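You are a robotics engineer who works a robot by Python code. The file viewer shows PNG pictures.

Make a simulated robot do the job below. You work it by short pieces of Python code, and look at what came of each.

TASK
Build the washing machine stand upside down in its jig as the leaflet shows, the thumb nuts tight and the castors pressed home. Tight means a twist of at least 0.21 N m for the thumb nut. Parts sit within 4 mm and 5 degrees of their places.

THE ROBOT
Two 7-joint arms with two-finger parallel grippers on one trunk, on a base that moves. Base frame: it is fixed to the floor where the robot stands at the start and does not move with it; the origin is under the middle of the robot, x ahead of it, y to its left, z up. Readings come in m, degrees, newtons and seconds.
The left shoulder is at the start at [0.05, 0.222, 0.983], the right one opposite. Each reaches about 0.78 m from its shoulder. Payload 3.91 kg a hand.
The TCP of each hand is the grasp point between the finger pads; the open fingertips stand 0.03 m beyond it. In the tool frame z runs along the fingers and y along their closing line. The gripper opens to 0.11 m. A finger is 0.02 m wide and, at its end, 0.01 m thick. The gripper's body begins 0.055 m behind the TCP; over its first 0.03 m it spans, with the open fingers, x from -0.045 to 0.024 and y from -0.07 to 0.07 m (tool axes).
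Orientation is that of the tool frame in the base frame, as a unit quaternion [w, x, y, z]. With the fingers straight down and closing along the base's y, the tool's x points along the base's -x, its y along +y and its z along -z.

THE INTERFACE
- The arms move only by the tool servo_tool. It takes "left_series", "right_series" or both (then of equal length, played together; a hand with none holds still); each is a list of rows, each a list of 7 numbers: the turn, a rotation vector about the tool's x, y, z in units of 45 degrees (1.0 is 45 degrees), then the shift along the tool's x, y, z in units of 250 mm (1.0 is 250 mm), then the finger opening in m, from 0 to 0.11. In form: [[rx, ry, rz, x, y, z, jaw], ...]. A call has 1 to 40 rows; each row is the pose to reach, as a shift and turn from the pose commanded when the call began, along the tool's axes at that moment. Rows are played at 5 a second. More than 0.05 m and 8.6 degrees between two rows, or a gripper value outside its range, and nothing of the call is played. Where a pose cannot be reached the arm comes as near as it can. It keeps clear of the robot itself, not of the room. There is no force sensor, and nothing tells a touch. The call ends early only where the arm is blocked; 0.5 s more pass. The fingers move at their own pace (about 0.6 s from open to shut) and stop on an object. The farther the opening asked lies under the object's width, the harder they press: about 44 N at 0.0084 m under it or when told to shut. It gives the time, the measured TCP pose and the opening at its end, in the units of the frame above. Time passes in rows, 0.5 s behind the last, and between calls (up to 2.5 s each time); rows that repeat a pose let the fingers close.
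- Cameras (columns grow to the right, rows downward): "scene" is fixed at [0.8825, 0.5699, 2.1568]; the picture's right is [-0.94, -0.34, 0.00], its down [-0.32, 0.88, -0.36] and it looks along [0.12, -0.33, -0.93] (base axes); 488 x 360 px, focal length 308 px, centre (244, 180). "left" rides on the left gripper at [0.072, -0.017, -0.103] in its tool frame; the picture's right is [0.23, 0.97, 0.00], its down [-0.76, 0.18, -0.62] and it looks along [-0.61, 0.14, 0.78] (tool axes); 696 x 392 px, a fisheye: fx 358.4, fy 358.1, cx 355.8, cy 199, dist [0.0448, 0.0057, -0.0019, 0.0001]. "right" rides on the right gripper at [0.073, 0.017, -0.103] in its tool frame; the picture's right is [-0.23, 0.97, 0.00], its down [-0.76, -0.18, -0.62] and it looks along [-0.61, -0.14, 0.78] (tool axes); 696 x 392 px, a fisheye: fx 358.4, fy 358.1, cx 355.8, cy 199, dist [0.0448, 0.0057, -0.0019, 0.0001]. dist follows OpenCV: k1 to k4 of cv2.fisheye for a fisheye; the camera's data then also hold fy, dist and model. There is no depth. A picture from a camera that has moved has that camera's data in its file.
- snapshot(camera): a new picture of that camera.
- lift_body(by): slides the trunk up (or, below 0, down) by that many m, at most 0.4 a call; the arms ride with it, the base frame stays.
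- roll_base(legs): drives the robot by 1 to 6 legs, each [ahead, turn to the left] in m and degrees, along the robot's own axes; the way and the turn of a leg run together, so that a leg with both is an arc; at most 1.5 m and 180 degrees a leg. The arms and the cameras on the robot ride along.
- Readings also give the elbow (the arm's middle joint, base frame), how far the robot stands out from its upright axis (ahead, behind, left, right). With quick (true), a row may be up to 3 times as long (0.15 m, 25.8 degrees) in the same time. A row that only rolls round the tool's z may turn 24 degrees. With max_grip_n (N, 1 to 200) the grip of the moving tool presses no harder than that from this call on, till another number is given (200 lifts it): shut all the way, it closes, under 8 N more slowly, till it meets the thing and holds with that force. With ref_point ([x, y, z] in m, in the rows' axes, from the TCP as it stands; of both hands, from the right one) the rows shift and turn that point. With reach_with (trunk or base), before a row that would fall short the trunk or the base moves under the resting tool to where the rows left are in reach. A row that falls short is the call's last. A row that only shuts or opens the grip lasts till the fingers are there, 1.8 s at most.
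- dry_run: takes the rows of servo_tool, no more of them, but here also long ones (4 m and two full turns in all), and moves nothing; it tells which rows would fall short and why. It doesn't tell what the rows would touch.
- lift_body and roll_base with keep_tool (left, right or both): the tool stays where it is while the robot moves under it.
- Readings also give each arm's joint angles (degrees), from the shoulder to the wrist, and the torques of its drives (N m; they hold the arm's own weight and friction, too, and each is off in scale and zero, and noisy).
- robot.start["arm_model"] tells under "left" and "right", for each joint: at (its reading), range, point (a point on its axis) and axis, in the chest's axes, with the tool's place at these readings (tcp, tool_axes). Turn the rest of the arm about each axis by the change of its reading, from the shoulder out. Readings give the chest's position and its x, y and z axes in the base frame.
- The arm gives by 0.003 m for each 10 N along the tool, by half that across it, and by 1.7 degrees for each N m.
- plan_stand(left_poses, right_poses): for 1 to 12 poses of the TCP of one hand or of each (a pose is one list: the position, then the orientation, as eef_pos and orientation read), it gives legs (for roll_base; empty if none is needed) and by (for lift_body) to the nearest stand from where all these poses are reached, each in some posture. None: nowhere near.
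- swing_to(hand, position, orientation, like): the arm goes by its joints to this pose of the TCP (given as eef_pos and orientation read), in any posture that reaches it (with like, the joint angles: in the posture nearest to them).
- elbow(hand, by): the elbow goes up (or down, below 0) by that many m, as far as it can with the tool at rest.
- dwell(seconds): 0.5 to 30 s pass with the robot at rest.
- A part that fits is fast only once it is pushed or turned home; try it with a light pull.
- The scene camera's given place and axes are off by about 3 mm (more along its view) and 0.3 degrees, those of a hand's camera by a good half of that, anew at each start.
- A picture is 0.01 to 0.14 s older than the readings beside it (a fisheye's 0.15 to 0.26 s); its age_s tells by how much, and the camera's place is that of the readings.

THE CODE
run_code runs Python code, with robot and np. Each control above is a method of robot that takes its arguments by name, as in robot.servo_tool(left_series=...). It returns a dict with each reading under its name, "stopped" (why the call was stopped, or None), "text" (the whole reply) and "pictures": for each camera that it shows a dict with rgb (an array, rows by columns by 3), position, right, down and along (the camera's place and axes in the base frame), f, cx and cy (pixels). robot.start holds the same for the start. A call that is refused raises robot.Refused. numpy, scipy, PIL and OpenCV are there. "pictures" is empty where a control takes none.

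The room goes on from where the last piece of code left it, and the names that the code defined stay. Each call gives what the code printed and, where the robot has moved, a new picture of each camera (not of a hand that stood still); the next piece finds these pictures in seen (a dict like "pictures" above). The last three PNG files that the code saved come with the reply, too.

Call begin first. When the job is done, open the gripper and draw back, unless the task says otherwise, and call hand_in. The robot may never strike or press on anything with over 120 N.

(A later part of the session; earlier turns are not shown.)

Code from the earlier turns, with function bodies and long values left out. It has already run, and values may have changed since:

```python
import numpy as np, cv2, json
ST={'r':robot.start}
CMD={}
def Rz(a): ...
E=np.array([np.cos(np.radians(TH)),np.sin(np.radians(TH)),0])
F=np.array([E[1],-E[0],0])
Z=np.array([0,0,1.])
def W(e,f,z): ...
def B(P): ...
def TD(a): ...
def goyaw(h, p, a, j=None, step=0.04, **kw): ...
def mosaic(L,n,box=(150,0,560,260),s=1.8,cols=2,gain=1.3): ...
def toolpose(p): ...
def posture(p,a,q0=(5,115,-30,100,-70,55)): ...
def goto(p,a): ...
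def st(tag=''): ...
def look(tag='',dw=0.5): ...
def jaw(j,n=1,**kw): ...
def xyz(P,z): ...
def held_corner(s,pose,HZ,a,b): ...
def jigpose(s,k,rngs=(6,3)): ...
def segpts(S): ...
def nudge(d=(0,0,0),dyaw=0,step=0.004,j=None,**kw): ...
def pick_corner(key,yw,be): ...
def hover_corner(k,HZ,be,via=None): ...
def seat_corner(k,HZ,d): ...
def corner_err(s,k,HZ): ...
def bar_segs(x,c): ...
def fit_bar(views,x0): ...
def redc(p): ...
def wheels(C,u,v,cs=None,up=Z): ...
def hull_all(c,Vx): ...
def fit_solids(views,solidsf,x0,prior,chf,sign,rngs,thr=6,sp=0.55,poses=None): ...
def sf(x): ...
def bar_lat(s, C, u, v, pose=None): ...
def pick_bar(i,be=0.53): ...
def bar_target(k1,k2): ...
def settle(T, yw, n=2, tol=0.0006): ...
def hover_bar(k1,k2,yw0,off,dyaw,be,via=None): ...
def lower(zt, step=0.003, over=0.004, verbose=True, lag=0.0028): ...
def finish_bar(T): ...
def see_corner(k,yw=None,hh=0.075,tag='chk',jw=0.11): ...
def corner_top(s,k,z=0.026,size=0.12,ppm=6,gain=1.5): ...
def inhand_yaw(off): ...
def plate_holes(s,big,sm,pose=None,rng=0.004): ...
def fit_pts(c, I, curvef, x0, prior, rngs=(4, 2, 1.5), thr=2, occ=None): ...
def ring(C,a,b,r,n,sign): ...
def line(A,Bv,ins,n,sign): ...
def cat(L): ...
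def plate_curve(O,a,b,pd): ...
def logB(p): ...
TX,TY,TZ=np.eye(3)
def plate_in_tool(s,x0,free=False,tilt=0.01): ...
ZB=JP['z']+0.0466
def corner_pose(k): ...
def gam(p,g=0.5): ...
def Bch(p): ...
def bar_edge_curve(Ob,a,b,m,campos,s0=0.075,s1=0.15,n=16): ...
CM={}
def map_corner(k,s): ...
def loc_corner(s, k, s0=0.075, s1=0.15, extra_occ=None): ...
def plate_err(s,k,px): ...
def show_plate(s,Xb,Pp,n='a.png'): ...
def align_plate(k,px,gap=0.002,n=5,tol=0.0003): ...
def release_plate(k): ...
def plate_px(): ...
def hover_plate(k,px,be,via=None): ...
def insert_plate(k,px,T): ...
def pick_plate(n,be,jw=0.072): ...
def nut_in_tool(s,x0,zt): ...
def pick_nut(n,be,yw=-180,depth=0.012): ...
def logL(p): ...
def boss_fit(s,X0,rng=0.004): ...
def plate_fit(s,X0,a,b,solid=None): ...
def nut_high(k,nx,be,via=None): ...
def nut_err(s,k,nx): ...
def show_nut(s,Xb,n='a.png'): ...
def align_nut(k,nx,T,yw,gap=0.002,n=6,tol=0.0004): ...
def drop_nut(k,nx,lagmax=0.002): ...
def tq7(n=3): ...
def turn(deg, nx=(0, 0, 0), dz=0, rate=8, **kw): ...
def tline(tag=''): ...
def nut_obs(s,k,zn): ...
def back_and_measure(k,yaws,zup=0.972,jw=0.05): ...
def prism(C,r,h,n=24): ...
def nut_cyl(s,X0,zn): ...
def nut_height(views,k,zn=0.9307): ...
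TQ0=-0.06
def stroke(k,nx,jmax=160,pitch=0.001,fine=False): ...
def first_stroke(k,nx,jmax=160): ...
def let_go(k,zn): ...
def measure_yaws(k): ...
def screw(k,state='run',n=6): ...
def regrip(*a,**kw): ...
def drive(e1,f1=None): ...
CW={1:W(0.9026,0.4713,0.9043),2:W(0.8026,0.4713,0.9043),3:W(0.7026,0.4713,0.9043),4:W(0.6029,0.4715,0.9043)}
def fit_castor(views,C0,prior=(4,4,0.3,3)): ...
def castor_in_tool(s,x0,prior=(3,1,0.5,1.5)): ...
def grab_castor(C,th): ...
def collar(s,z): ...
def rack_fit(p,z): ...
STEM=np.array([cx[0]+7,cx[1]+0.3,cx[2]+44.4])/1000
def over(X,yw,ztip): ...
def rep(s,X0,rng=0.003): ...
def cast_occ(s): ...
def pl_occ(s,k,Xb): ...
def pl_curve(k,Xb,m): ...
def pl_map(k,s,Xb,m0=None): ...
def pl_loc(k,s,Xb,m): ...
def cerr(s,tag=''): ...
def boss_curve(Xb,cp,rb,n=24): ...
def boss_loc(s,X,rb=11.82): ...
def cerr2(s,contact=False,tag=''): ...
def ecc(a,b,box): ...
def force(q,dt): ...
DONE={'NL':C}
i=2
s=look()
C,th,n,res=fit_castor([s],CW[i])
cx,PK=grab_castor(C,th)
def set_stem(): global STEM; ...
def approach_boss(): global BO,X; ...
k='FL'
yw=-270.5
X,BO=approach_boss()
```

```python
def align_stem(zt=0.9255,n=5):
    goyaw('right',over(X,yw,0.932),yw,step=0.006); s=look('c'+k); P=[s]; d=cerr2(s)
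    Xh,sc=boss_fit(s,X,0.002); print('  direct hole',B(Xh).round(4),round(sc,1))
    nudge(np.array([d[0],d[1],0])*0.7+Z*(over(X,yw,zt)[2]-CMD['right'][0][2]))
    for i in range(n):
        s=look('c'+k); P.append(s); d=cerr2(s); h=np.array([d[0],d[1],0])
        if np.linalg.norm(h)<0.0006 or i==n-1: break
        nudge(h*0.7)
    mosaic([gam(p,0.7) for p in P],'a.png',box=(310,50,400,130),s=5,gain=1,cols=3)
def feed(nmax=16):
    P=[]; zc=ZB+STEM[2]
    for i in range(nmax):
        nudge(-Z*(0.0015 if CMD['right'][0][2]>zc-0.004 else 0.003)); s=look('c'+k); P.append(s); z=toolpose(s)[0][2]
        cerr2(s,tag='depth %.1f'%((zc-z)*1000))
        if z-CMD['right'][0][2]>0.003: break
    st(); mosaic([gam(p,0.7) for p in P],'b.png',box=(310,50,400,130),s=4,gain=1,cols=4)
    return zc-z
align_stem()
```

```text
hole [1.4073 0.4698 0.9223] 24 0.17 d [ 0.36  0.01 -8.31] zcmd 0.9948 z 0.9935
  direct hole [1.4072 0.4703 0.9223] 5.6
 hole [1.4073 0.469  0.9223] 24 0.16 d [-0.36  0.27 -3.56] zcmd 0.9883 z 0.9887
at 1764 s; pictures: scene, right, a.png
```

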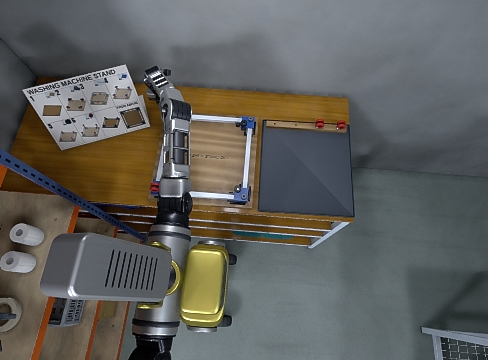

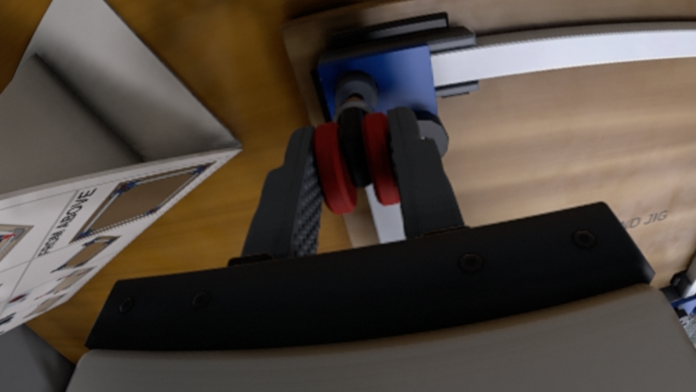

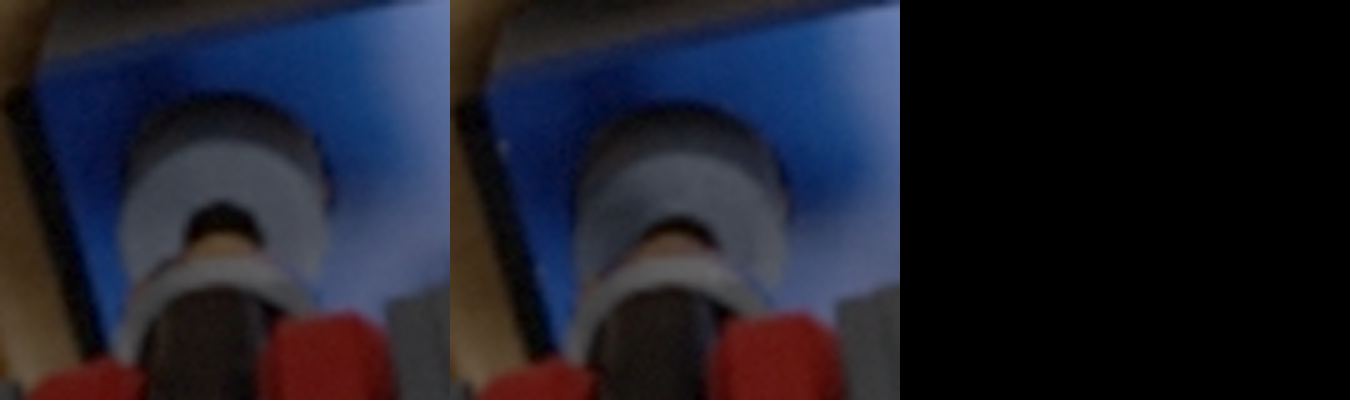

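```python
dp=feed()
```

```text
depth -2.1 hole [1.4075 0.4705 0.9223] 24 0.26 d [-0.43  0.24 -2.07] zcmd 0.9868 z 0.9872
depth 0.8 hole [1.4076 0.4685 0.9223] 24 0.16 d [-0.43  0.37  0.78] zcmd 0.9853 z 0.9844
depth 2.6 hole [1.4079 0.4696 0.9223] 24 0.15 d [-0.24  0.49  2.62] zcmd 0.9838 z 0.9825
depth 3.6 hole [1.4064 0.4689 0.9223] 24 0.16 d [-0.17  0.42  3.62] zcmd 0.9823 z 0.9815
depth 4.5 hole [1.4069 0.469  0.9223] 24 0.2 d [-0.17  0.23  4.5 ] zcmd 0.9808 z 0.9806
depth 8.1 hole [1.4068 0.4689 0.9223] 24 0.1 d [-0.23  0.28  8.08] zcmd 0.9778 z 0.9771
depth 11.2 hole [1.4076 0.4689 0.9223] 24 0.2 d [ 0.47  0.02 11.15] zcmd 0.9748 z 0.974
depth 13.0 hole [1.4072 0.469  0.9223] 23 0.26 d [ 0.38 -0.51 12.98] zcmd 0.9718 z 0.9722
depth 16.6 hole [1.407  0.4697 0.9223] 22 0.11 d [-0.13 -0.28 16.64] zcmd 0.9688 z 0.9685
depth 17.4 hole [1.4083 0.4695 0.9223] 21 0.2 d [ 0.15  0.15 17.4 ] zcmd 0.9658 z 0.9677
depth 17.4 hole [1.4083 0.4693 0.9223] 22 0.27 d [ 0.09  0.1  17.37] zcmd 0.9628 z 0.9678
 B [1.4086 0.4683 0.9675] err [ 0.6 -0.   4.7] rerr [-0.07 -0.09  0.19] w 0.0287 q [-12 103 -38  50 -44  65  36] tq [4.33, 8.94, 2.29, -1.41, 1.06, -0.54, 0.03]
at 1775 s; pictures: scene, right, b.png
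```

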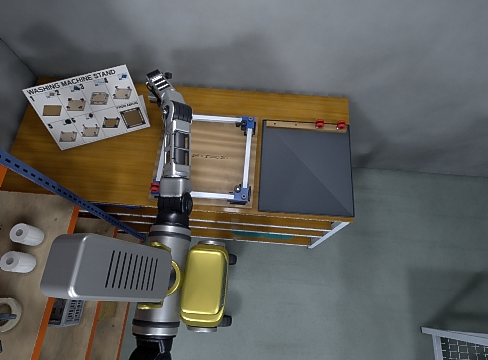

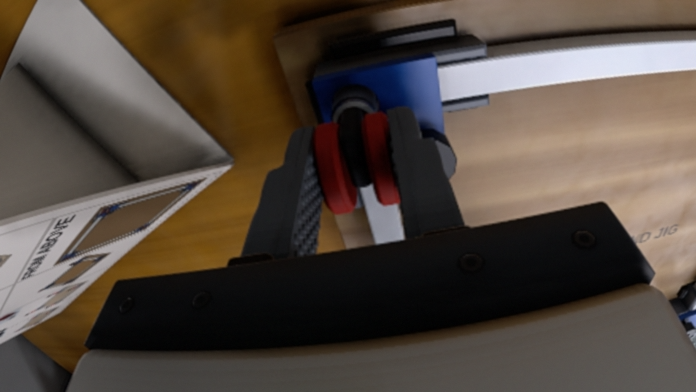

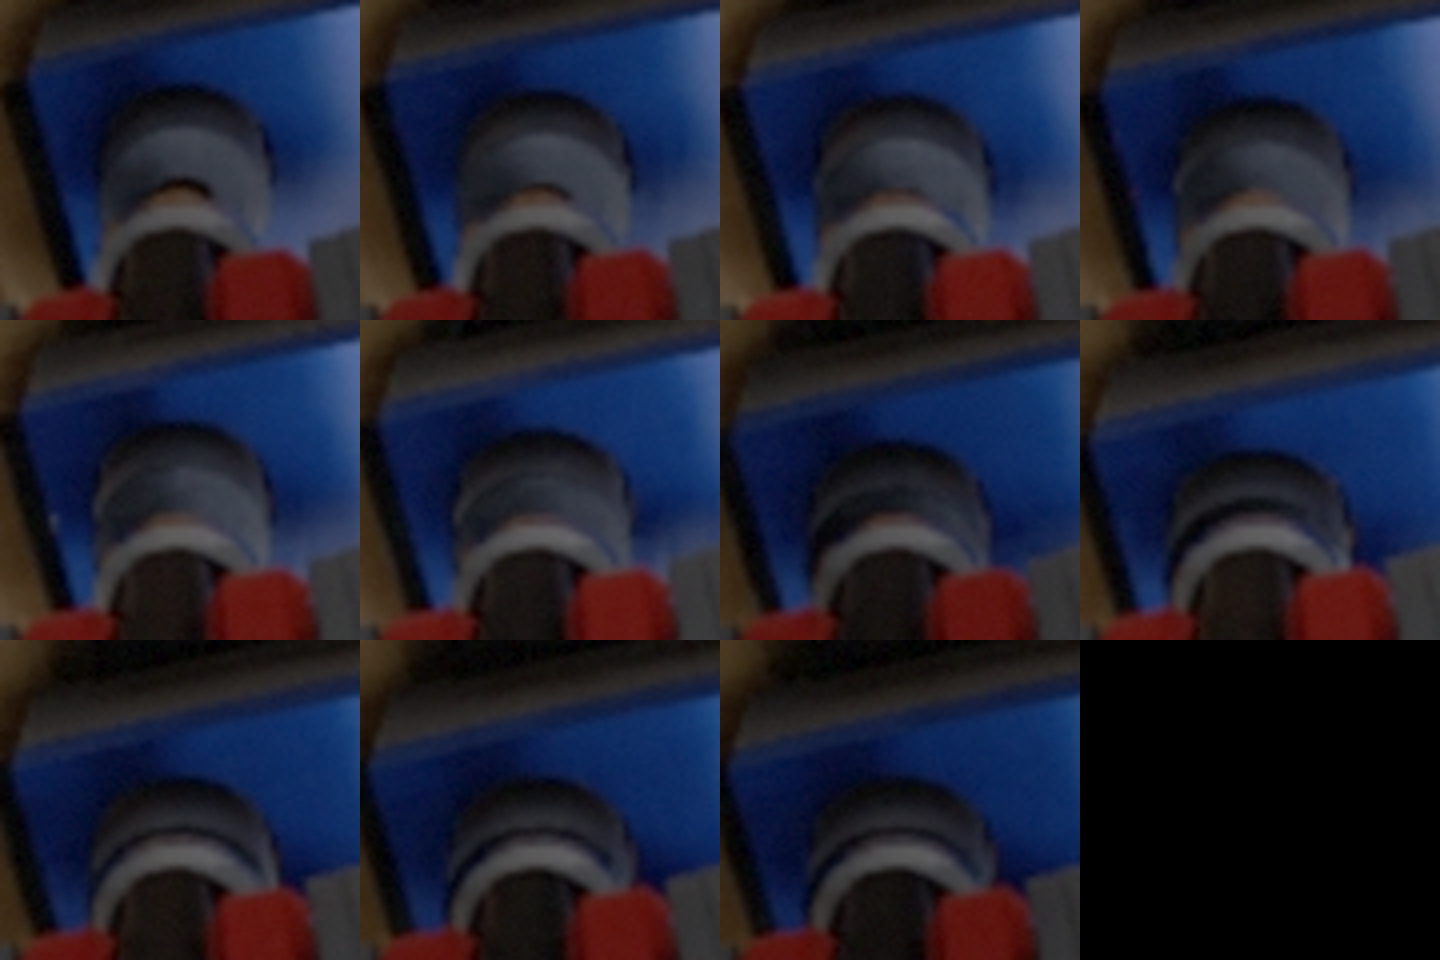

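```python
def press(lagmax=0.015):
    tq0=np.array(TQ0)
    for i in range(8):
        nudge(-Z*0.003,tol=0.025); s=look('press'); z=toolpose(s)[0][2]
        x,n,res,S=castor_in_tool(s,cx,prior=(3,1,2,1.5))
        print('z',round(z,4),'lag',round((z-CMD['right'][0][2])*1000,1),'F',force(ST['r']['right_joint angles'],np.array(ST['r']['right_joint torques'])-tq0),'in tool',x.round(2),round(res,2),'wheel z',round(z-x[2]/1000,4))
        if z-CMD['right'][0][2]>lagmax-0.0015 or abs(x[2]-cx[2])>2.5: break
    return z
def pull(z):
    goyaw('right',xyz(CMD['right'][0],z),yw,step=0.003,tol=0.025); P=[look('pull')]; z0=toolpose(P[0])[0][2]
    for i in range(4):
        nudge(Z*0.0015); s=look('pull'); P.append(s); z1=toolpose(s)[0][2]
        print('pull: rose',round((z1-z0)*1000,1),'lag',round((z1-CMD['right'][0][2])*1000,1),'F',force(ST['r']['right_joint angles'],np.array(ST['r']['right_joint torques'])-TQ0),'plate px',ecc(P[0],s,(400,50,450,95)),'boss px',ecc(P[0],s,(328,80,380,100)),'jig px',ecc(P[0],s,(262,20,300,55)))
        if z1-z0>0.0012: break
    goyaw('right',xyz(CMD['right'][0],z-0.003),yw,step=0.002); goyaw('right',xyz(CMD['right'][0],z),yw,step=0.002); st()
    mosaic([gam(p,0.6) for p in (P[0],P[-1])],'a.png',box=(260,10,500,150),s=3,gain=1,cols=2)
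TQ0=np.array([4.9,11.8,2.2,-4.4,0.15,-0.06,-0.05])
zh=press(); pull(zh)
```

```text
z 0.9678 lag 8.0 F [ 2.4 -0.2 -9.3] in tool [-6.65  0.07 18.72 -0.12] 0.38 wheel z 0.9491
z 0.9678 lag 10.9 F [  3.2   0.3 -13.4] in tool [-6.79  0.03 18.92 -0.07] 0.23 wheel z 0.9489
z 0.9678 lag 13.9 F [  3.7  -0.1 -15.8] in tool [-6.79  0.03 18.89 -0.17] 0.27 wheel z 0.9489
pull: rose 0.0 lag -1.3 F [-0.6 -3.1  3. ] plate px [-0.02 -0.03] boss px [-0.03  0.07] jig px [ 0.16 -0.09]
pull: rose 0.1 lag -2.8 F [-0.2 -3.5  3. ] plate px [-0.02 -0.06] boss px [-0.14  0.03] jig px [ 0.38 -0.55]
pull: rose 1.6 lag -2.8 F [ 0.8 -0.4  5.7] plate px [-0.09 -0.1 ] boss px [0.05 0.07] jig px [ 0.41 -1.02]
 B [1.4071 0.4686 0.9681] err [-0.9  0.3  0.3] rerr [0.   0.   0.19] w 0.0287 q [-11 104 -39  50 -43  64  35] tq [5.09, 12.02, 1.77, -3.83, 0.35, -0.24, 0.07]
at 1784 s; pictures: scene, a.png
```

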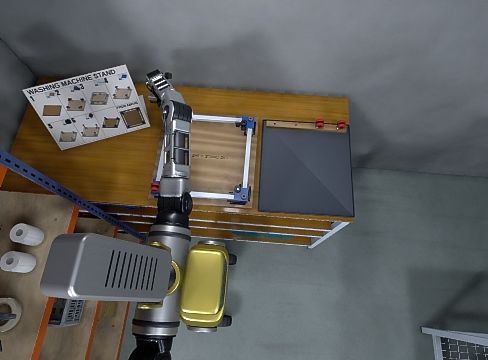

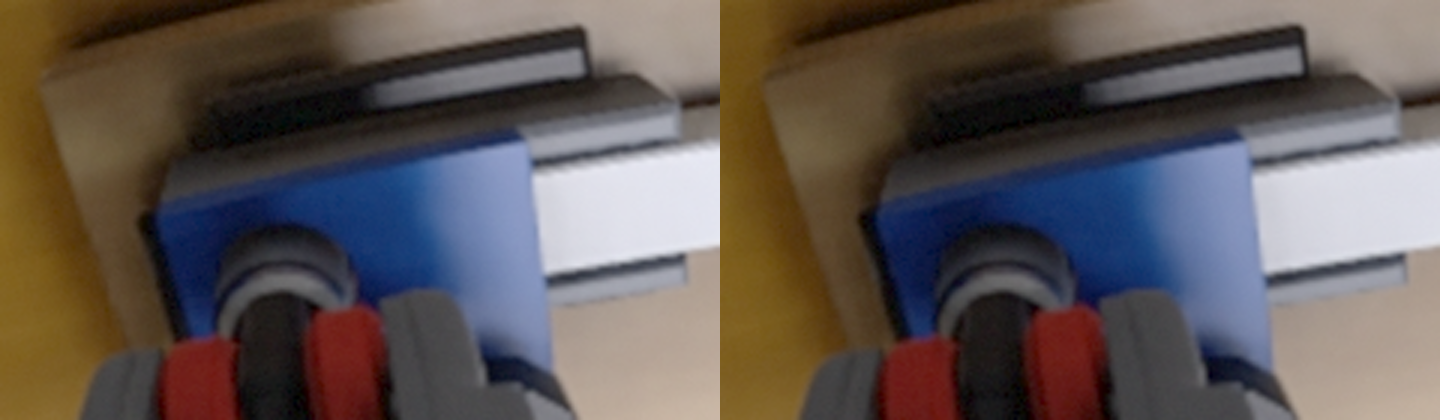

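```python
TQ0=np.array(ST['r']['right_joint torques'])
goyaw('right',xyz(CMD['right'][0],zh-0.012),yw,step=0.003,tol=0.03); st()
for i in range(3):
    nudge(-Z*0.0033,tol=0.03); s=look('press'); z=toolpose(s)[0][2]; st()
    x,n,res,S=castor_in_tool(s,cx,prior=(3,1,2,1.5))
    Fe=force(ST['r']['right_joint angles'],np.array(ST['r']['right_joint torques'])-TQ0)
    print('z',round(z,4),'lag',round((z-CMD['right'][0][2])*1000,1),'F',Fe,'in tool',x.round(2),round(res,2),'wheel z',round(z-x[2]/1000,4))
    if Fe[2]<-35 or abs(x[2]-cx[2])>2.5: break
goyaw('right',xyz(CMD['right'][0],zh),yw,step=0.004,tol=0.03); st()
```

```text
B [1.4073 0.4685 0.9681] err [-0.7  0.2 12.3] rerr [-0.07 -0.09  0.35] w 0.0287 q [-13 102 -36  49 -45  65  36] tq [2.09, 4.42, 1.72, 0.25, 0.92, -1.61, 0.04]
 B [1.4074 0.4687 0.968 ] err [-0.6  0.4 15.5] rerr [-0.07 -0.09  0.28] w 0.0287 q [-13 102 -35  48 -46  66  36] tq [1.87, 3.68, 0.98, 1.24, 0.94, -2.51, 0.05]
z 0.9682 lag 15.8 F [  6.6   2.5 -20.8] in tool [-6.79e+00  7.00e-02  1.89e+01 -1.00e-02] 0.29 wheel z 0.9493
 B [1.4075 0.4686 0.968 ] err [-0.5  0.3 18.8] rerr [-0.07 -0.09  0.28] w 0.0287 q [-13 102 -35  48 -46  66  36] tq [1.33, 1.39, 1.07, 2.74, 1.27, -2.27, 0.1]
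z 0.9683 lag 19.1 F [  7.8   0.5 -24.8] in tool [-6.620e+00  1.600e-01  1.865e+01  1.000e-02] 0.42 wheel z 0.9496
 B [1.4076 0.4688 0.968 ] err [-0.4  0.4 22.1] rerr [-0.07 -0.09  0.28] w 0.0287 q [-14 101 -33  47 -47  67  36] tq [1.13, -0.12, 0.41, 3.01, 1.13, -3.55, 0.04]
z 0.968 lag 22.1 F [ 10.3   5.1 -30.6] in tool [-6.76  0.15 18.83  0.06] 0.32 wheel z 0.9491
 B [1.4075 0.4689 0.9681] err [-0.5  0.6  0.3] rerr [ 0.09 -0.07  0.28] w 0.0287 q [-12 103 -38  50 -44  65  35] tq [4.59, 12.55, 2.92, -5.79, -0.09, -0.66, -0.08]
at 1789 s; pictures: scene
```

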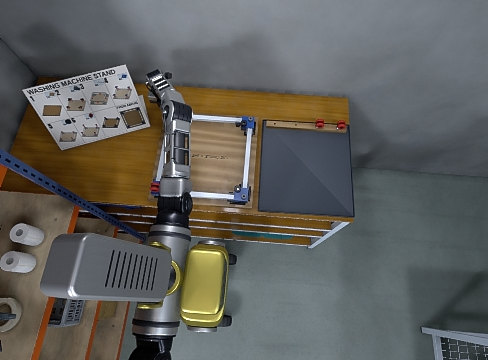

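```python
def release_castor():
    s0=look('rel'); jaw(0.034); jaw(0.046); s1=look('rel'); st()
    goyaw('right',xyz(CMD['right'][0],0.99),yw,step=0.01); s2=look('rel')
    goyaw('right',xyz(CMD['right'][0],1.03),yw,step=0.02); s3=look('rel')
    C0=xyz(X,0.9484)-TD(yw)@TX*0.008; Ry_=Rz(yw+180)
    f=lambda x: wheels(C0+W(*x[:3])/1000,Rz(x[3])@Ry_@E,Rz(x[3])@Ry_@F)
    x,n,res,cs=fit_solids([s1,s2,s3],f,[0,0,0,0],np.array([3,3,3,3.]),redc,-1,(7,3,2))
    DONE[k]=C0+W(*x[:3])/1000; print(k,B(DONE[k]).round(4),x.round(2),n,res)
    mosaic([gam(p,0.7) for p in (s0,s1,s2,s3)],'a.png',box=(250,10,500,220),s=2.4,gain=1,cols=2)
    goyaw('right',xyz(CMD['right'][0],1.07),yw,step=0.02)
release_castor()
goto(W(1.33,0.38,1.07),-200)
drive(0.66)
```

```text
B [1.4073 0.469  0.9679] err [-0.8  0.6  0.1] rerr [-0.09  0.07  0.28] w 0.0456 q [-11 103 -39  50 -44  65  35] tq [4.37, 11.64, 1.97, -4.34, 0.12, -0.11, -0.03]
FL [1.408  0.4616 0.9479] [ 0.36  0.48 -0.46  0.31] [42, 43, 46] 0.3172005905159142
base [ 0.662 -0.276 14.9  ]
at 1802 s; pictures: scene, right, left, a.png
```

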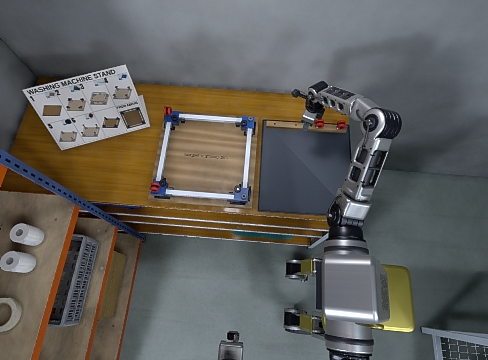

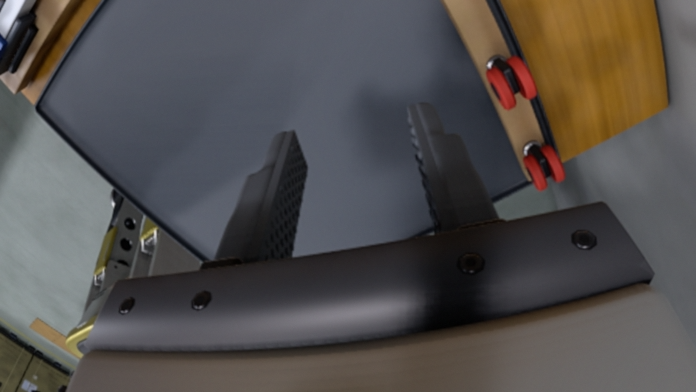

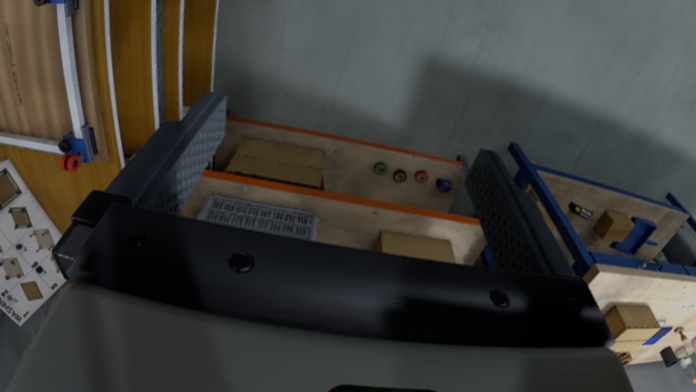

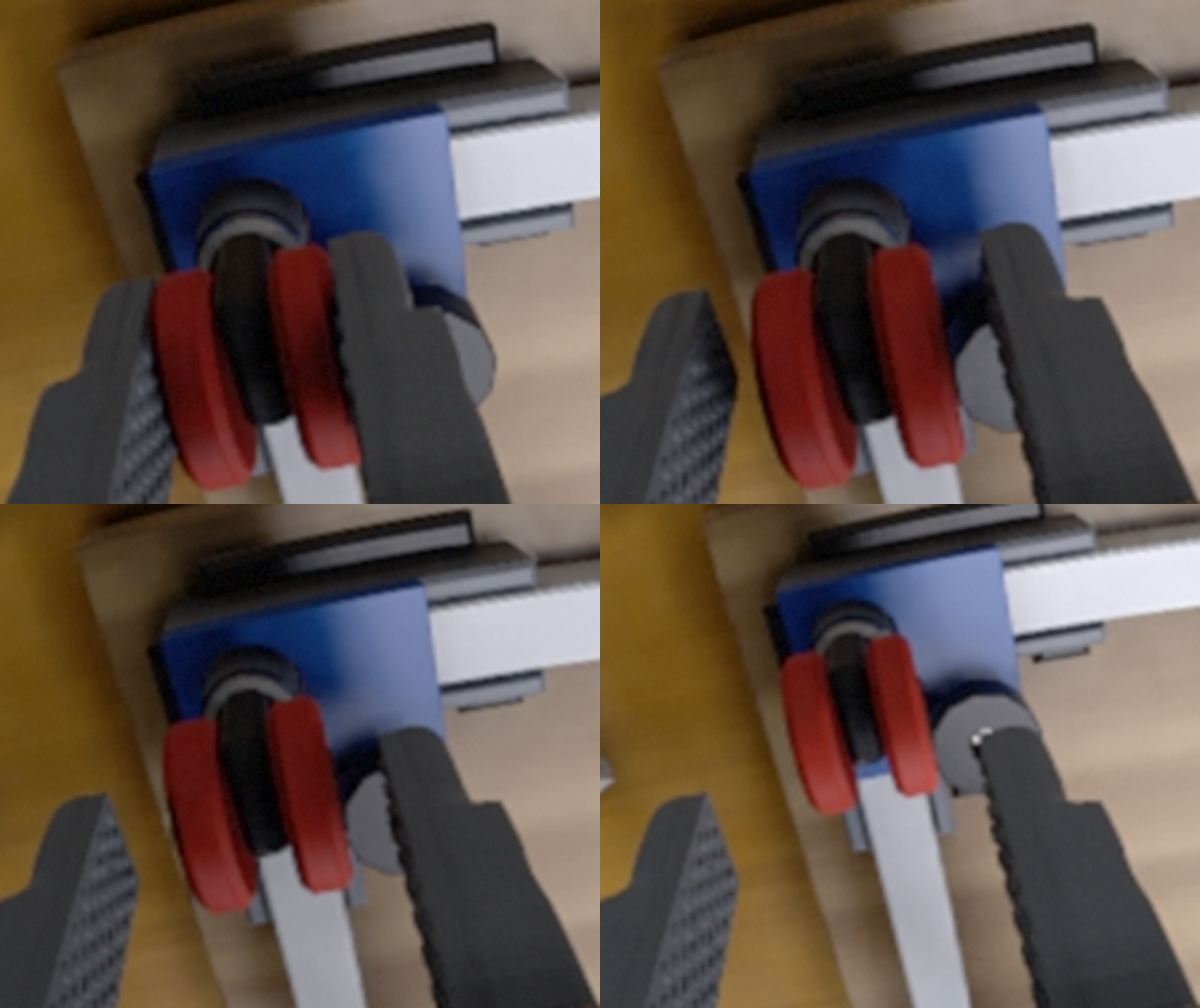

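```python
for i in (3,4):
    for z in (1.02,0.9233): 
        err,q=posture(xyz(CW[i]+E*0.008,z),-180); print(i,z,round(err,2),np.round(q))
i=3
err,q=posture(xyz(CW[i]+E*0.008,0.9233),-180)
assert err<1 and abs(q[6])<160
goto(xyz(CW[i]+E*0.008,1.02),-180); jaw(0.046); goyaw('right',xyz(CW[i]+E*0.008,0.967),-180,step=0.02); s=look(); C,th,n,res=fit_castor([s],CW[i]); print(B(C).round(4),th,n,res); st()
```

```text
3 1.02 0.0 [  1. 119. -88.  61.  -4.  59. -87.]
3 0.9233 0.0 [ -1. 107. -87.  56.  -3.  50. -88.]
4 1.02 0.0 [  -0.  116. -111.   57.   21.   62. -110.]
4 0.9233 0.0 [  -6.  102. -109.   52.   30.   56. -114.]
[0.7026 0.4715 0.9044] 0.5008759425369972 [48] 0.2780378391095626
 B [0.7105 0.4718 0.9668] err [-0.1  0.5 -0.2] rerr [ 0.13 -0.1  -0.13] w 0.0456 q [  2 113 -88  59  -4  54 -87] tq [0.17, 12.4, 0.21, -5.44, 0.19, -0.07, -0.05]
at 1805 s; pictures: scene, right
```

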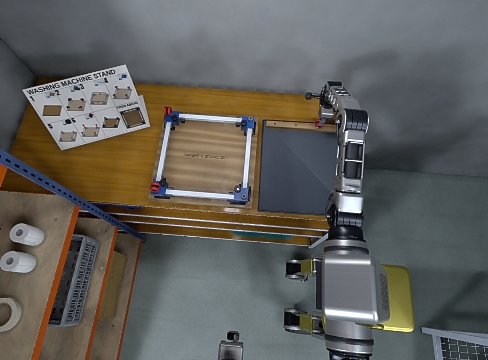

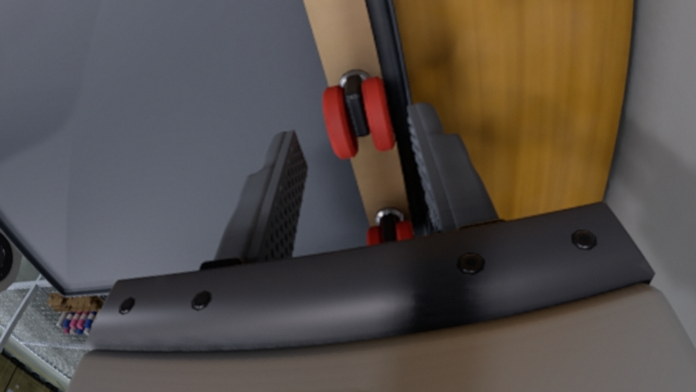

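```python
cx,PK=grab_castor(C,th)
```

```text
d [  0.2   1.  -13.6] 0.4 [45] 0.46
 d [-0.7 -0.7  0.7] 0.27 [44] 0.35
 d [ 0.6 -0.6  1.3] 0.14 [44] 0.35
 d [-0.5 -0.6  0. ] 0.13 [44] 0.26
 B [0.7104 0.4719 0.9236] err [-0.   0.2 -0. ] rerr [ 0.    0.   -0.29] w 0.0282 q [  2 106 -88  56  -5  51 -88] tq [0.6, 12.36, -0.17, -4.86, 0.2, -0.03, -0.12]
 B [0.7117 0.4718 0.9346] err [1.3 0.  1. ] rerr [ 0.14 -0.21 -0.18] w 0.0282 q [  2 108 -87  56  -5  52 -87] tq [0.87, 13.07, 0.9, -5.5, 0.57, -0.32, 0.05]
 B [0.711 0.473 0.943] err [ 0.5  1.3 -0.6] rerr [ 0.23  0.03 -0.18] w 0.0282 q [  2 109 -88  57  -5  52 -88] tq [0.51, 11.9, 0.01, -5.68, 0.17, 0.08, -0.12]
 B [0.7107 0.4718 0.9545] err [0.2 0.  0.9] rerr [ 0.23  0.03 -0.18] w 0.0282 q [  2 111 -88  58  -5  53 -87] tq [0.58, 12.18, 0.12, -5.74, 0.13, 0.04, -0.03]
 B [0.71   0.4727 1.001 ] err [-0.5  1.   1. ] rerr [ 0.23  0.03 -0.18] w 0.0282 q [  2 116 -88  60  -5  57 -87] tq [0.56, 11.73, -0.35, -5.81, 0.16, -0.1, -0.06]
in tool [-7.45 -0.32 18.89 -0.21] [24] 0.3
in tool [-7.46 -0.41 18.9  -0.22] [21] 0.25
at 1818 s; pictures: scene, right, b.png
```

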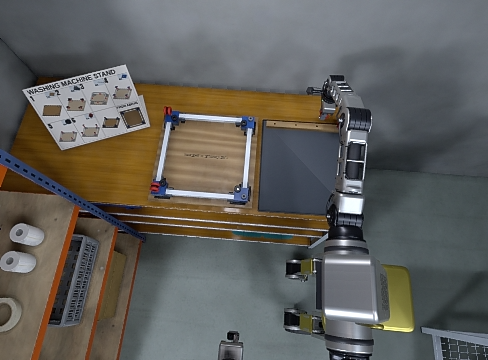

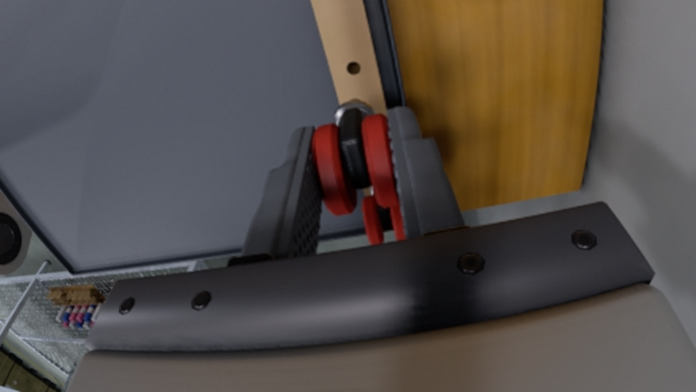

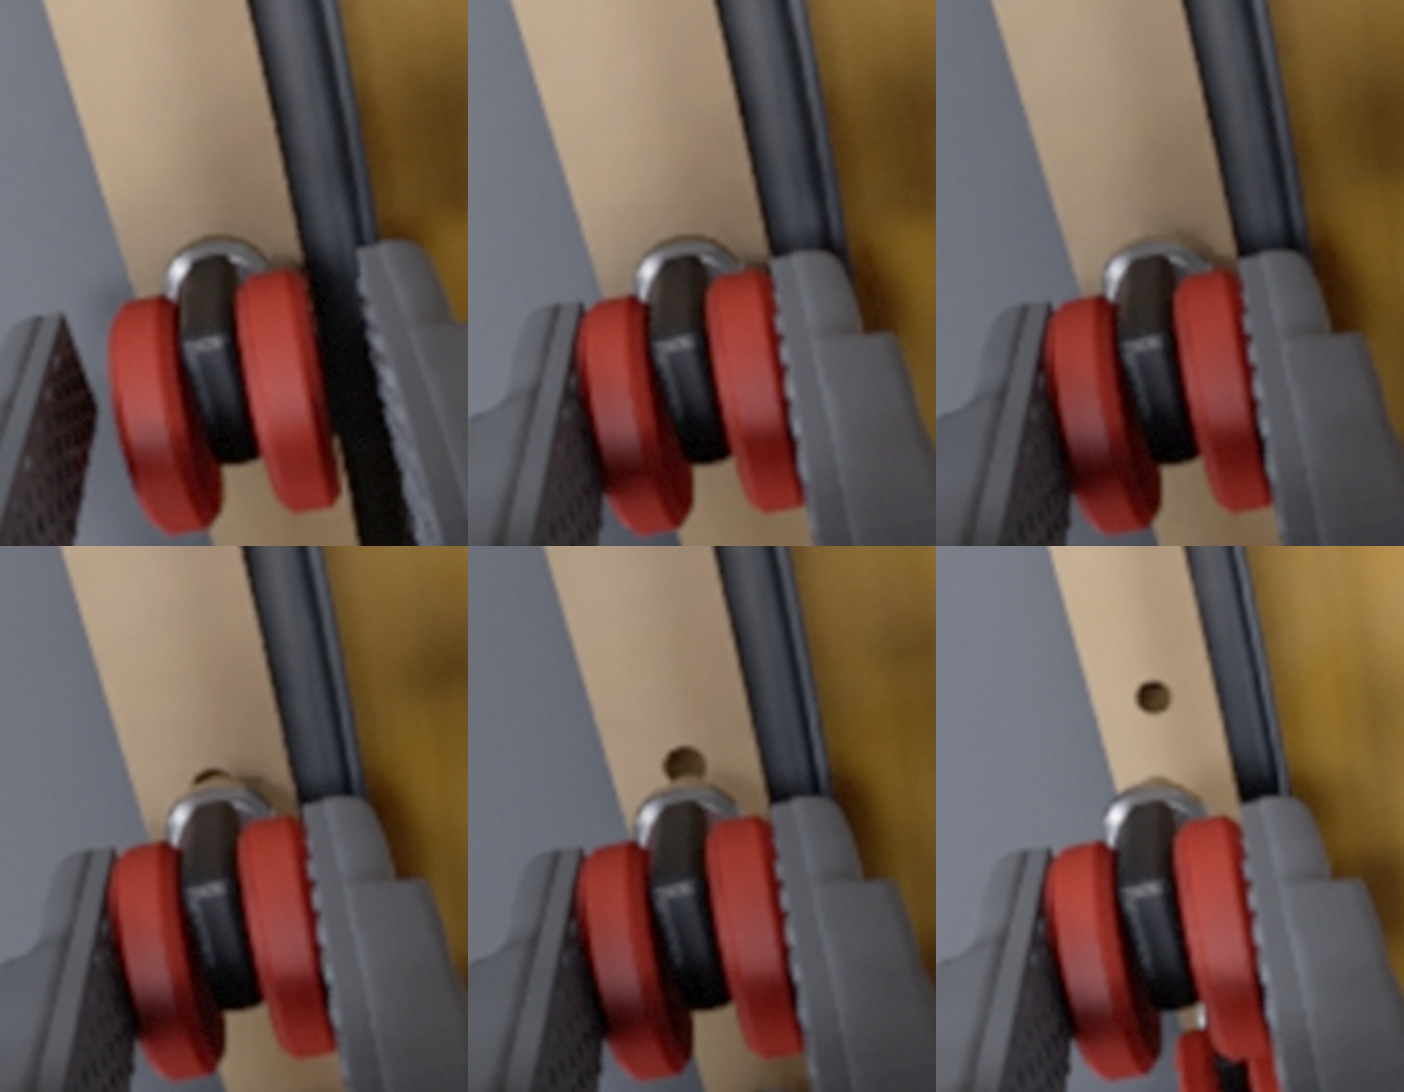

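```python
set_stem(); k='FR'; yw=-360.5
goyaw('right',xyz(CMD['right'][0],1.07),-180,step=0.03)
goto(W(0.85,0.40,1.07),-200)
drive(0.85)
print(posture(W(1.04,0.40,1.07),yw), posture(over(CM[k][0],yw,0.90),yw))
goto(W(1.04,0.40,1.07),-280); goyaw('right',None,yw); st()
goyaw('right',over(CM[k][0],yw,1.0),yw,step=0.02)
X,BO=approach_boss()
```

```text
base [ 0.852 -0.275 15.1  ]
(np.float64(0.0024328173965303262), array([ 10.39066007, 126.8998715 , -58.8841072 ,  79.34838618,
       -39.21550551,  62.54936943, 132.32117249])) (np.float64(0.00036475548230706356), array([  1.12273761, 105.60946533, -55.85117716,  54.764366  ,
       -39.60378975,  60.87768216, 122.10441941]))
 B [1.0409 0.3985 1.0701] err [ 0.9 -1.5  0.1] rerr [-0.11 -0.02  0.01] w 0.0282 q [ -7 133 -62  80 -17  56 119] tq [4.15, 9.52, 1.39, -5.95, 0.02, 0.05, -0.11]
hole [1.0278 0.4659 0.9223] 8.5 hole-boss (tool) [-0.26 -0.51  0.  ] 24 0.12 d [  0.54  -1.69 -51.91]
hole [1.0272 0.4647 0.9223] 8.6 hole-boss (tool) [-0.32 -0.62  0.  ] 24 0.13 d [  1.77  -1.71 -34.6 ]
hole [1.0275 0.4648 0.9223] 8.9 hole-boss (tool) [-0.3  -0.45  0.  ] 24 0.1 d [ -0.18  -0.18 -21.57]
 B [1.0278 0.4643 1.0069] err [-0.3 -2.1  0.4] rerr [-0.11 -0.02  0.01] w 0.0282 q [-14 116 -57  57 -19  60 114] tq [4.35, 11.91, 0.93, -5.64, 0.14, -0.05, -0.06]
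at 1833 s; pictures: scene, right, left, a.png
```

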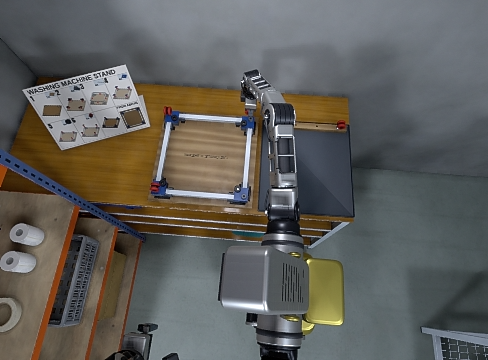

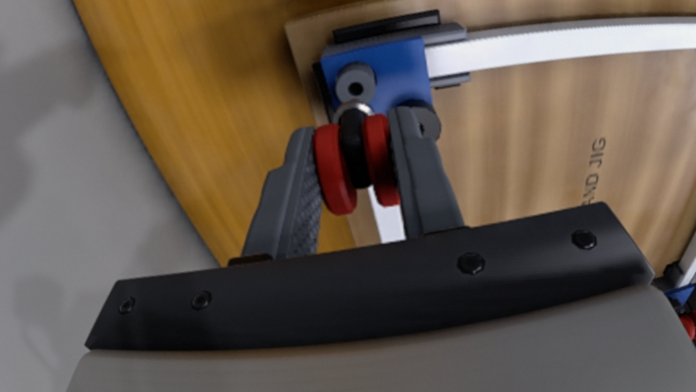

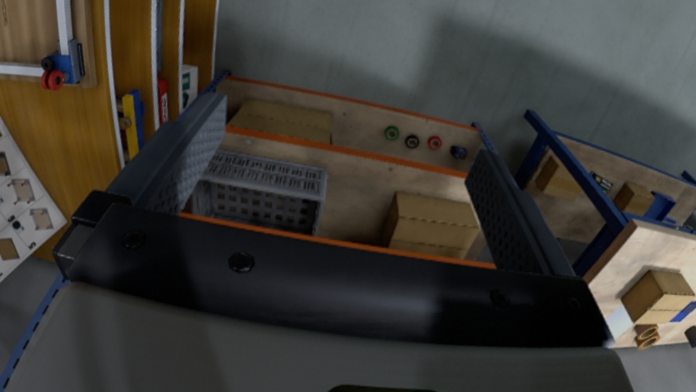

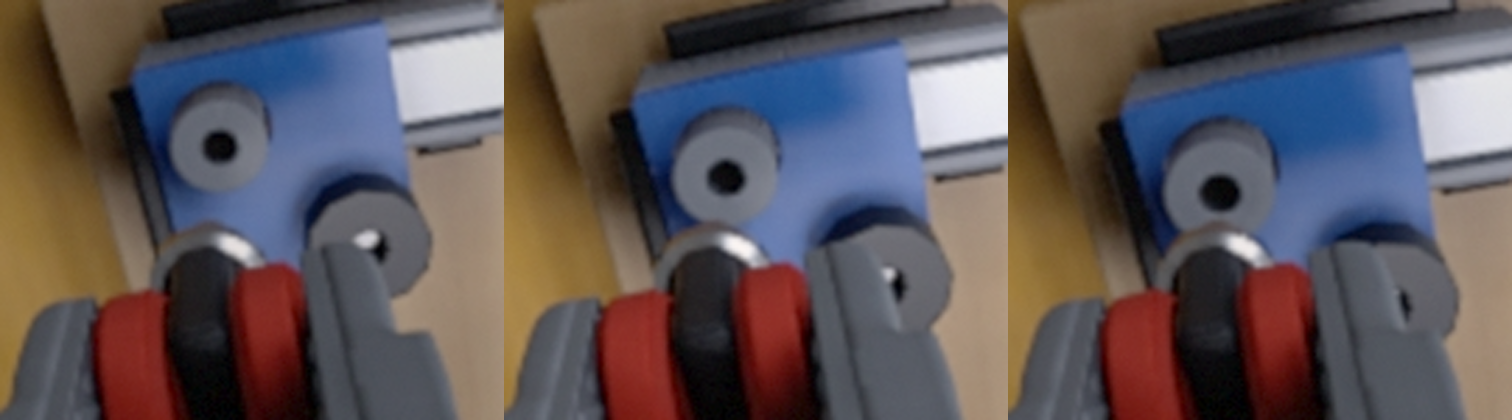

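```python
align_stem(); TQ0=np.array(ST['r']['right_joint torques']); dp=feed()
```

```text
hole [1.028  0.4655 0.9223] 24 0.1 d [  0.8   -0.43 -10.41] zcmd 0.9945 z 0.9952
  direct hole [1.0278 0.4654 0.9223] 6.8
 hole [1.028  0.4649 0.9223] 24 0.08 d [-0.63  0.74 -2.29] zcmd 0.988 z 0.9871
 hole [1.0274 0.4647 0.9223] 24 0.09 d [-0.77 -0.4  -2.38] zcmd 0.988 z 0.9872
 hole [1.0273 0.4651 0.9223] 24 0.07 d [ 0.38 -0.38 -2.12] zcmd 0.988 z 0.9869
depth -1.4 hole [1.0271 0.4649 0.9223] 24 0.06 d [ 0.44 -0.45 -1.37] zcmd 0.9865 z 0.9862
depth 0.9 hole [1.0267 0.4654 0.9223] 24 0.11 d [-0.83 -0.37  0.94] zcmd 0.985 z 0.9839
depth 1.4 hole [1.0265 0.4656 0.9223] 24 0.06 d [-0.47 -0.32  1.37] zcmd 0.9835 z 0.9834
depth 3.4 hole [1.0273 0.4652 0.9223] 24 0.11 d [-0.54 -0.19  3.41] zcmd 0.982 z 0.9814
depth 4.2 hole [1.0267 0.4652 0.9223] 24 0.07 d [-0.36 -0.17  4.17] zcmd 0.9805 z 0.9807
depth 7.2 hole [1.0275 0.4655 0.9223] 24 0.1 d [-0.38 -0.31  7.21] zcmd 0.9775 z 0.9776
depth 9.9 hole [1.0276 0.4644 0.9223] 24 0.12 d [-0.26 -0.21  9.89] zcmd 0.9745 z 0.9749
depth 12.9 hole [1.0278 0.4647 0.9223] 24 0.07 d [-0.45 -0.26 12.87] zcmd 0.9715 z 0.972
depth 16.8 hole [1.0274 0.4651 0.9223] 21 0.08 d [ 0.17 -0.1  16.82] zcmd 0.9685 z 0.968
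depth 17.4 hole [1.0276 0.4649 0.9223] 21 0.04 d [-0.12  0.05 17.37] zcmd 0.9655 z 0.9674
depth 17.4 hole [1.0276 0.4649 0.9223] 21 0.06 d [-0.12  0.04 17.37] zcmd 0.9625 z 0.9674
 B [1.0283 0.4648 0.9672] err [ 0.9 -0.3  4.7] rerr [-0.11 -0.02  0.13] w 0.0282 q [-18 111 -52  55 -21  57 114] tq [3.95, 8.31, 0.9, -2.95, 0.37, -0.52, -0.09]
at 1849 s; pictures: scene, right, a.png, b.png
```

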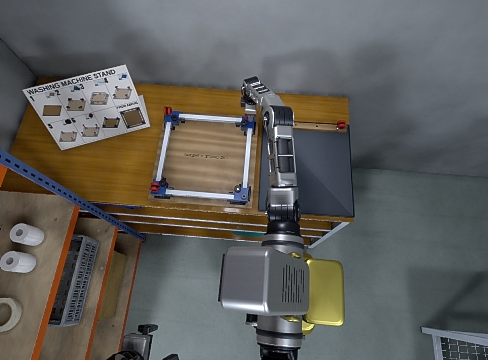

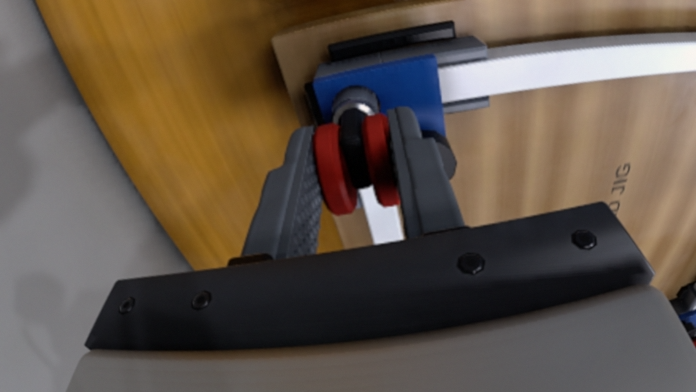

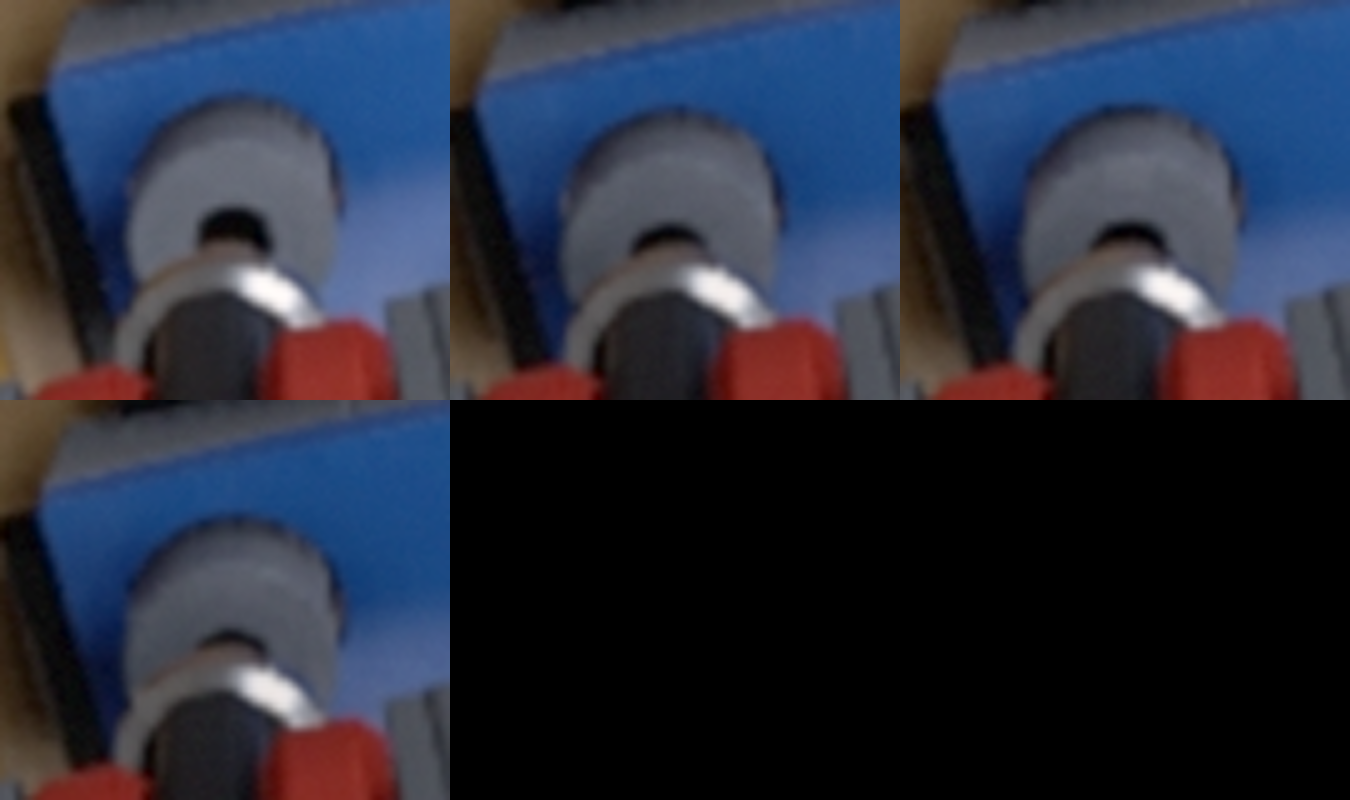

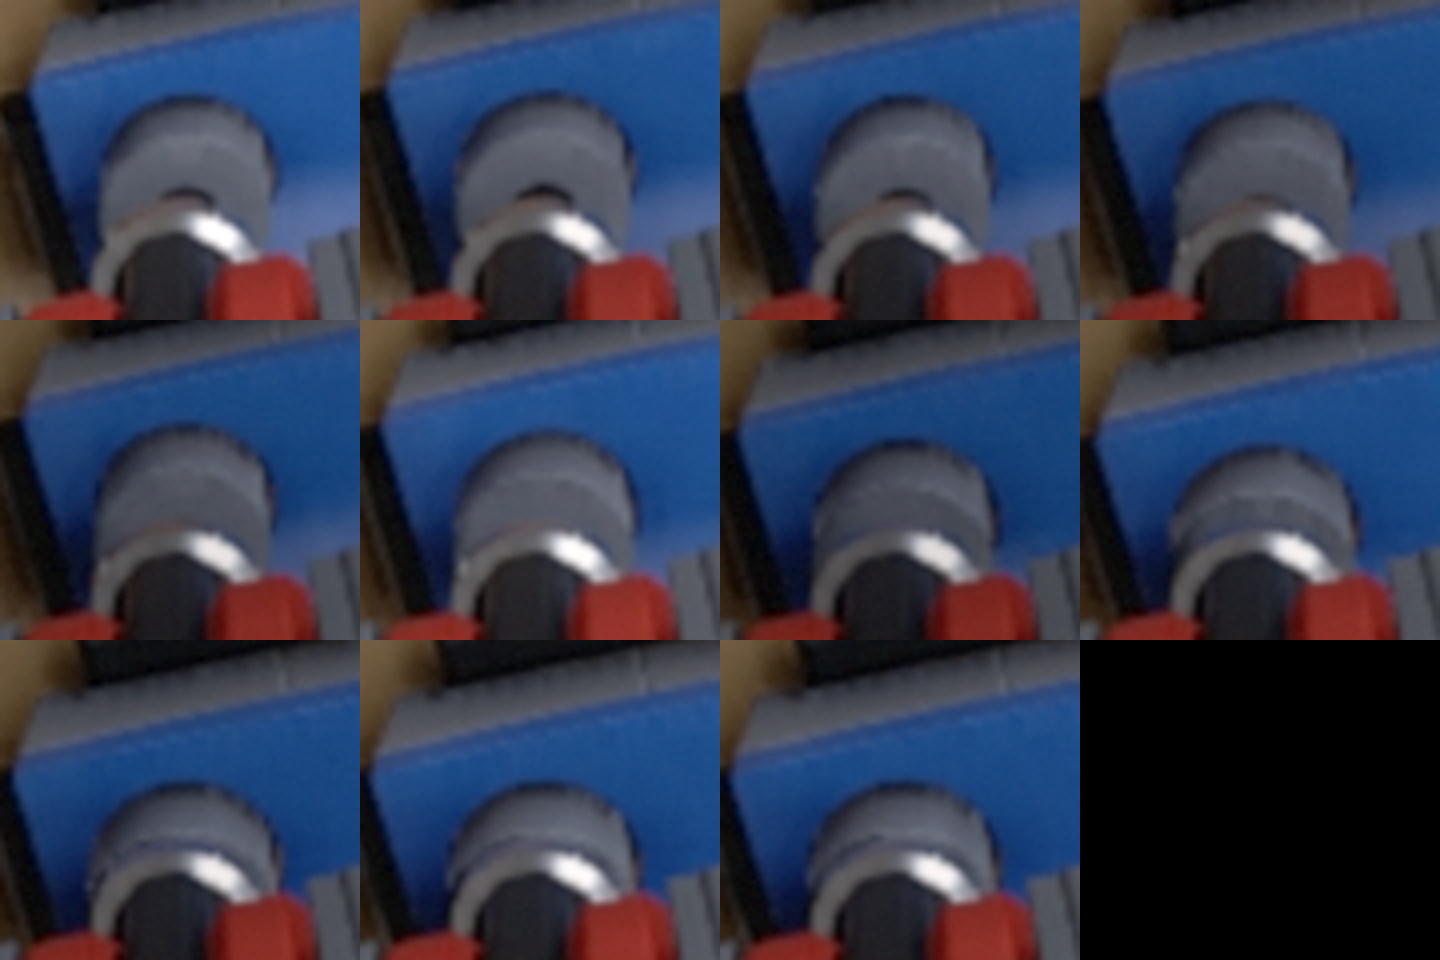

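```python
def press(lagmax=0.023,Fmax=33):
    for i in range(8):
        nudge(-Z*0.003,tol=0.03); s=look('press'); z=toolpose(s)[0][2]
        x,n,res,S=castor_in_tool(s,cx,prior=(3,1,2,1.5)); Fe=force(ST['r']['right_joint angles'],np.array(ST['r']['right_joint torques'])-TQ0)
        print('z',round(z,4),'lag',round((z-CMD['right'][0][2])*1000,1),'F',Fe,'in tool',x.round(2),round(res,2),'wheel z',round(z-x[2]/1000,4))
        if z-CMD['right'][0][2]>lagmax-0.0015 or abs(x[2]-cx[2])>2.5 or Fe[2]<-Fmax: break
    return z
zh=press(); goyaw('right',xyz(CMD['right'][0],zh-0.006),yw,step=0.004,tol=0.03); pull(zh)
```

```text
z 0.9674 lag 8.0 F [  1.6  -0.4 -10.1] in tool [-7.5   0.   19.01  0.2 ] 0.29 wheel z 0.9484
z 0.9675 lag 11.0 F [  2.1  -3.5 -14.3] in tool [-7.38  0.07 18.83  0.28] 0.3 wheel z 0.9486
z 0.9675 lag 14.0 F [  2.5   0.3 -19. ] in tool [-7.4   0.03 18.88  0.26] 0.27 wheel z 0.9486
z 0.9675 lag 17.0 F [  3.8  -0.1 -23.1] in tool [-7.51  0.03 19.    0.18] 0.21 wheel z 0.9485
z 0.9667 lag 19.2 F [  2.   -3.  -24.8] in tool [-7.47  0.04 18.91  0.31] 0.22 wheel z 0.9478
z 0.9668 lag 22.3 F [  3.3  -3.3 -29.6] in tool [-7.42  0.03 18.85  0.37] 0.26 wheel z 0.9479
pull: rose -0.0 lag -1.5 F [ 1.6  3.4 -0.5] plate px [-0.04 -0.06] boss px [-0.04  0.03] jig px [-0.06  0.03]
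pull: rose 1.7 lag -1.3 F [0.3 1.2 2.2] plate px [-0.11 -0.05] boss px [-0.17  0.07] jig px [ 0.32 -0.18]
 B [1.0282 0.4658 0.9675] err [0.8 0.6 0.7] rerr [-0.23 -0.03  0.24] w 0.0282 q [-18 111 -53  56 -21  56 114] tq [4.83, 11.39, 0.76, -4.87, 0.46, -0.1, 0.06]
at 1861 s; pictures: scene, a.png
```

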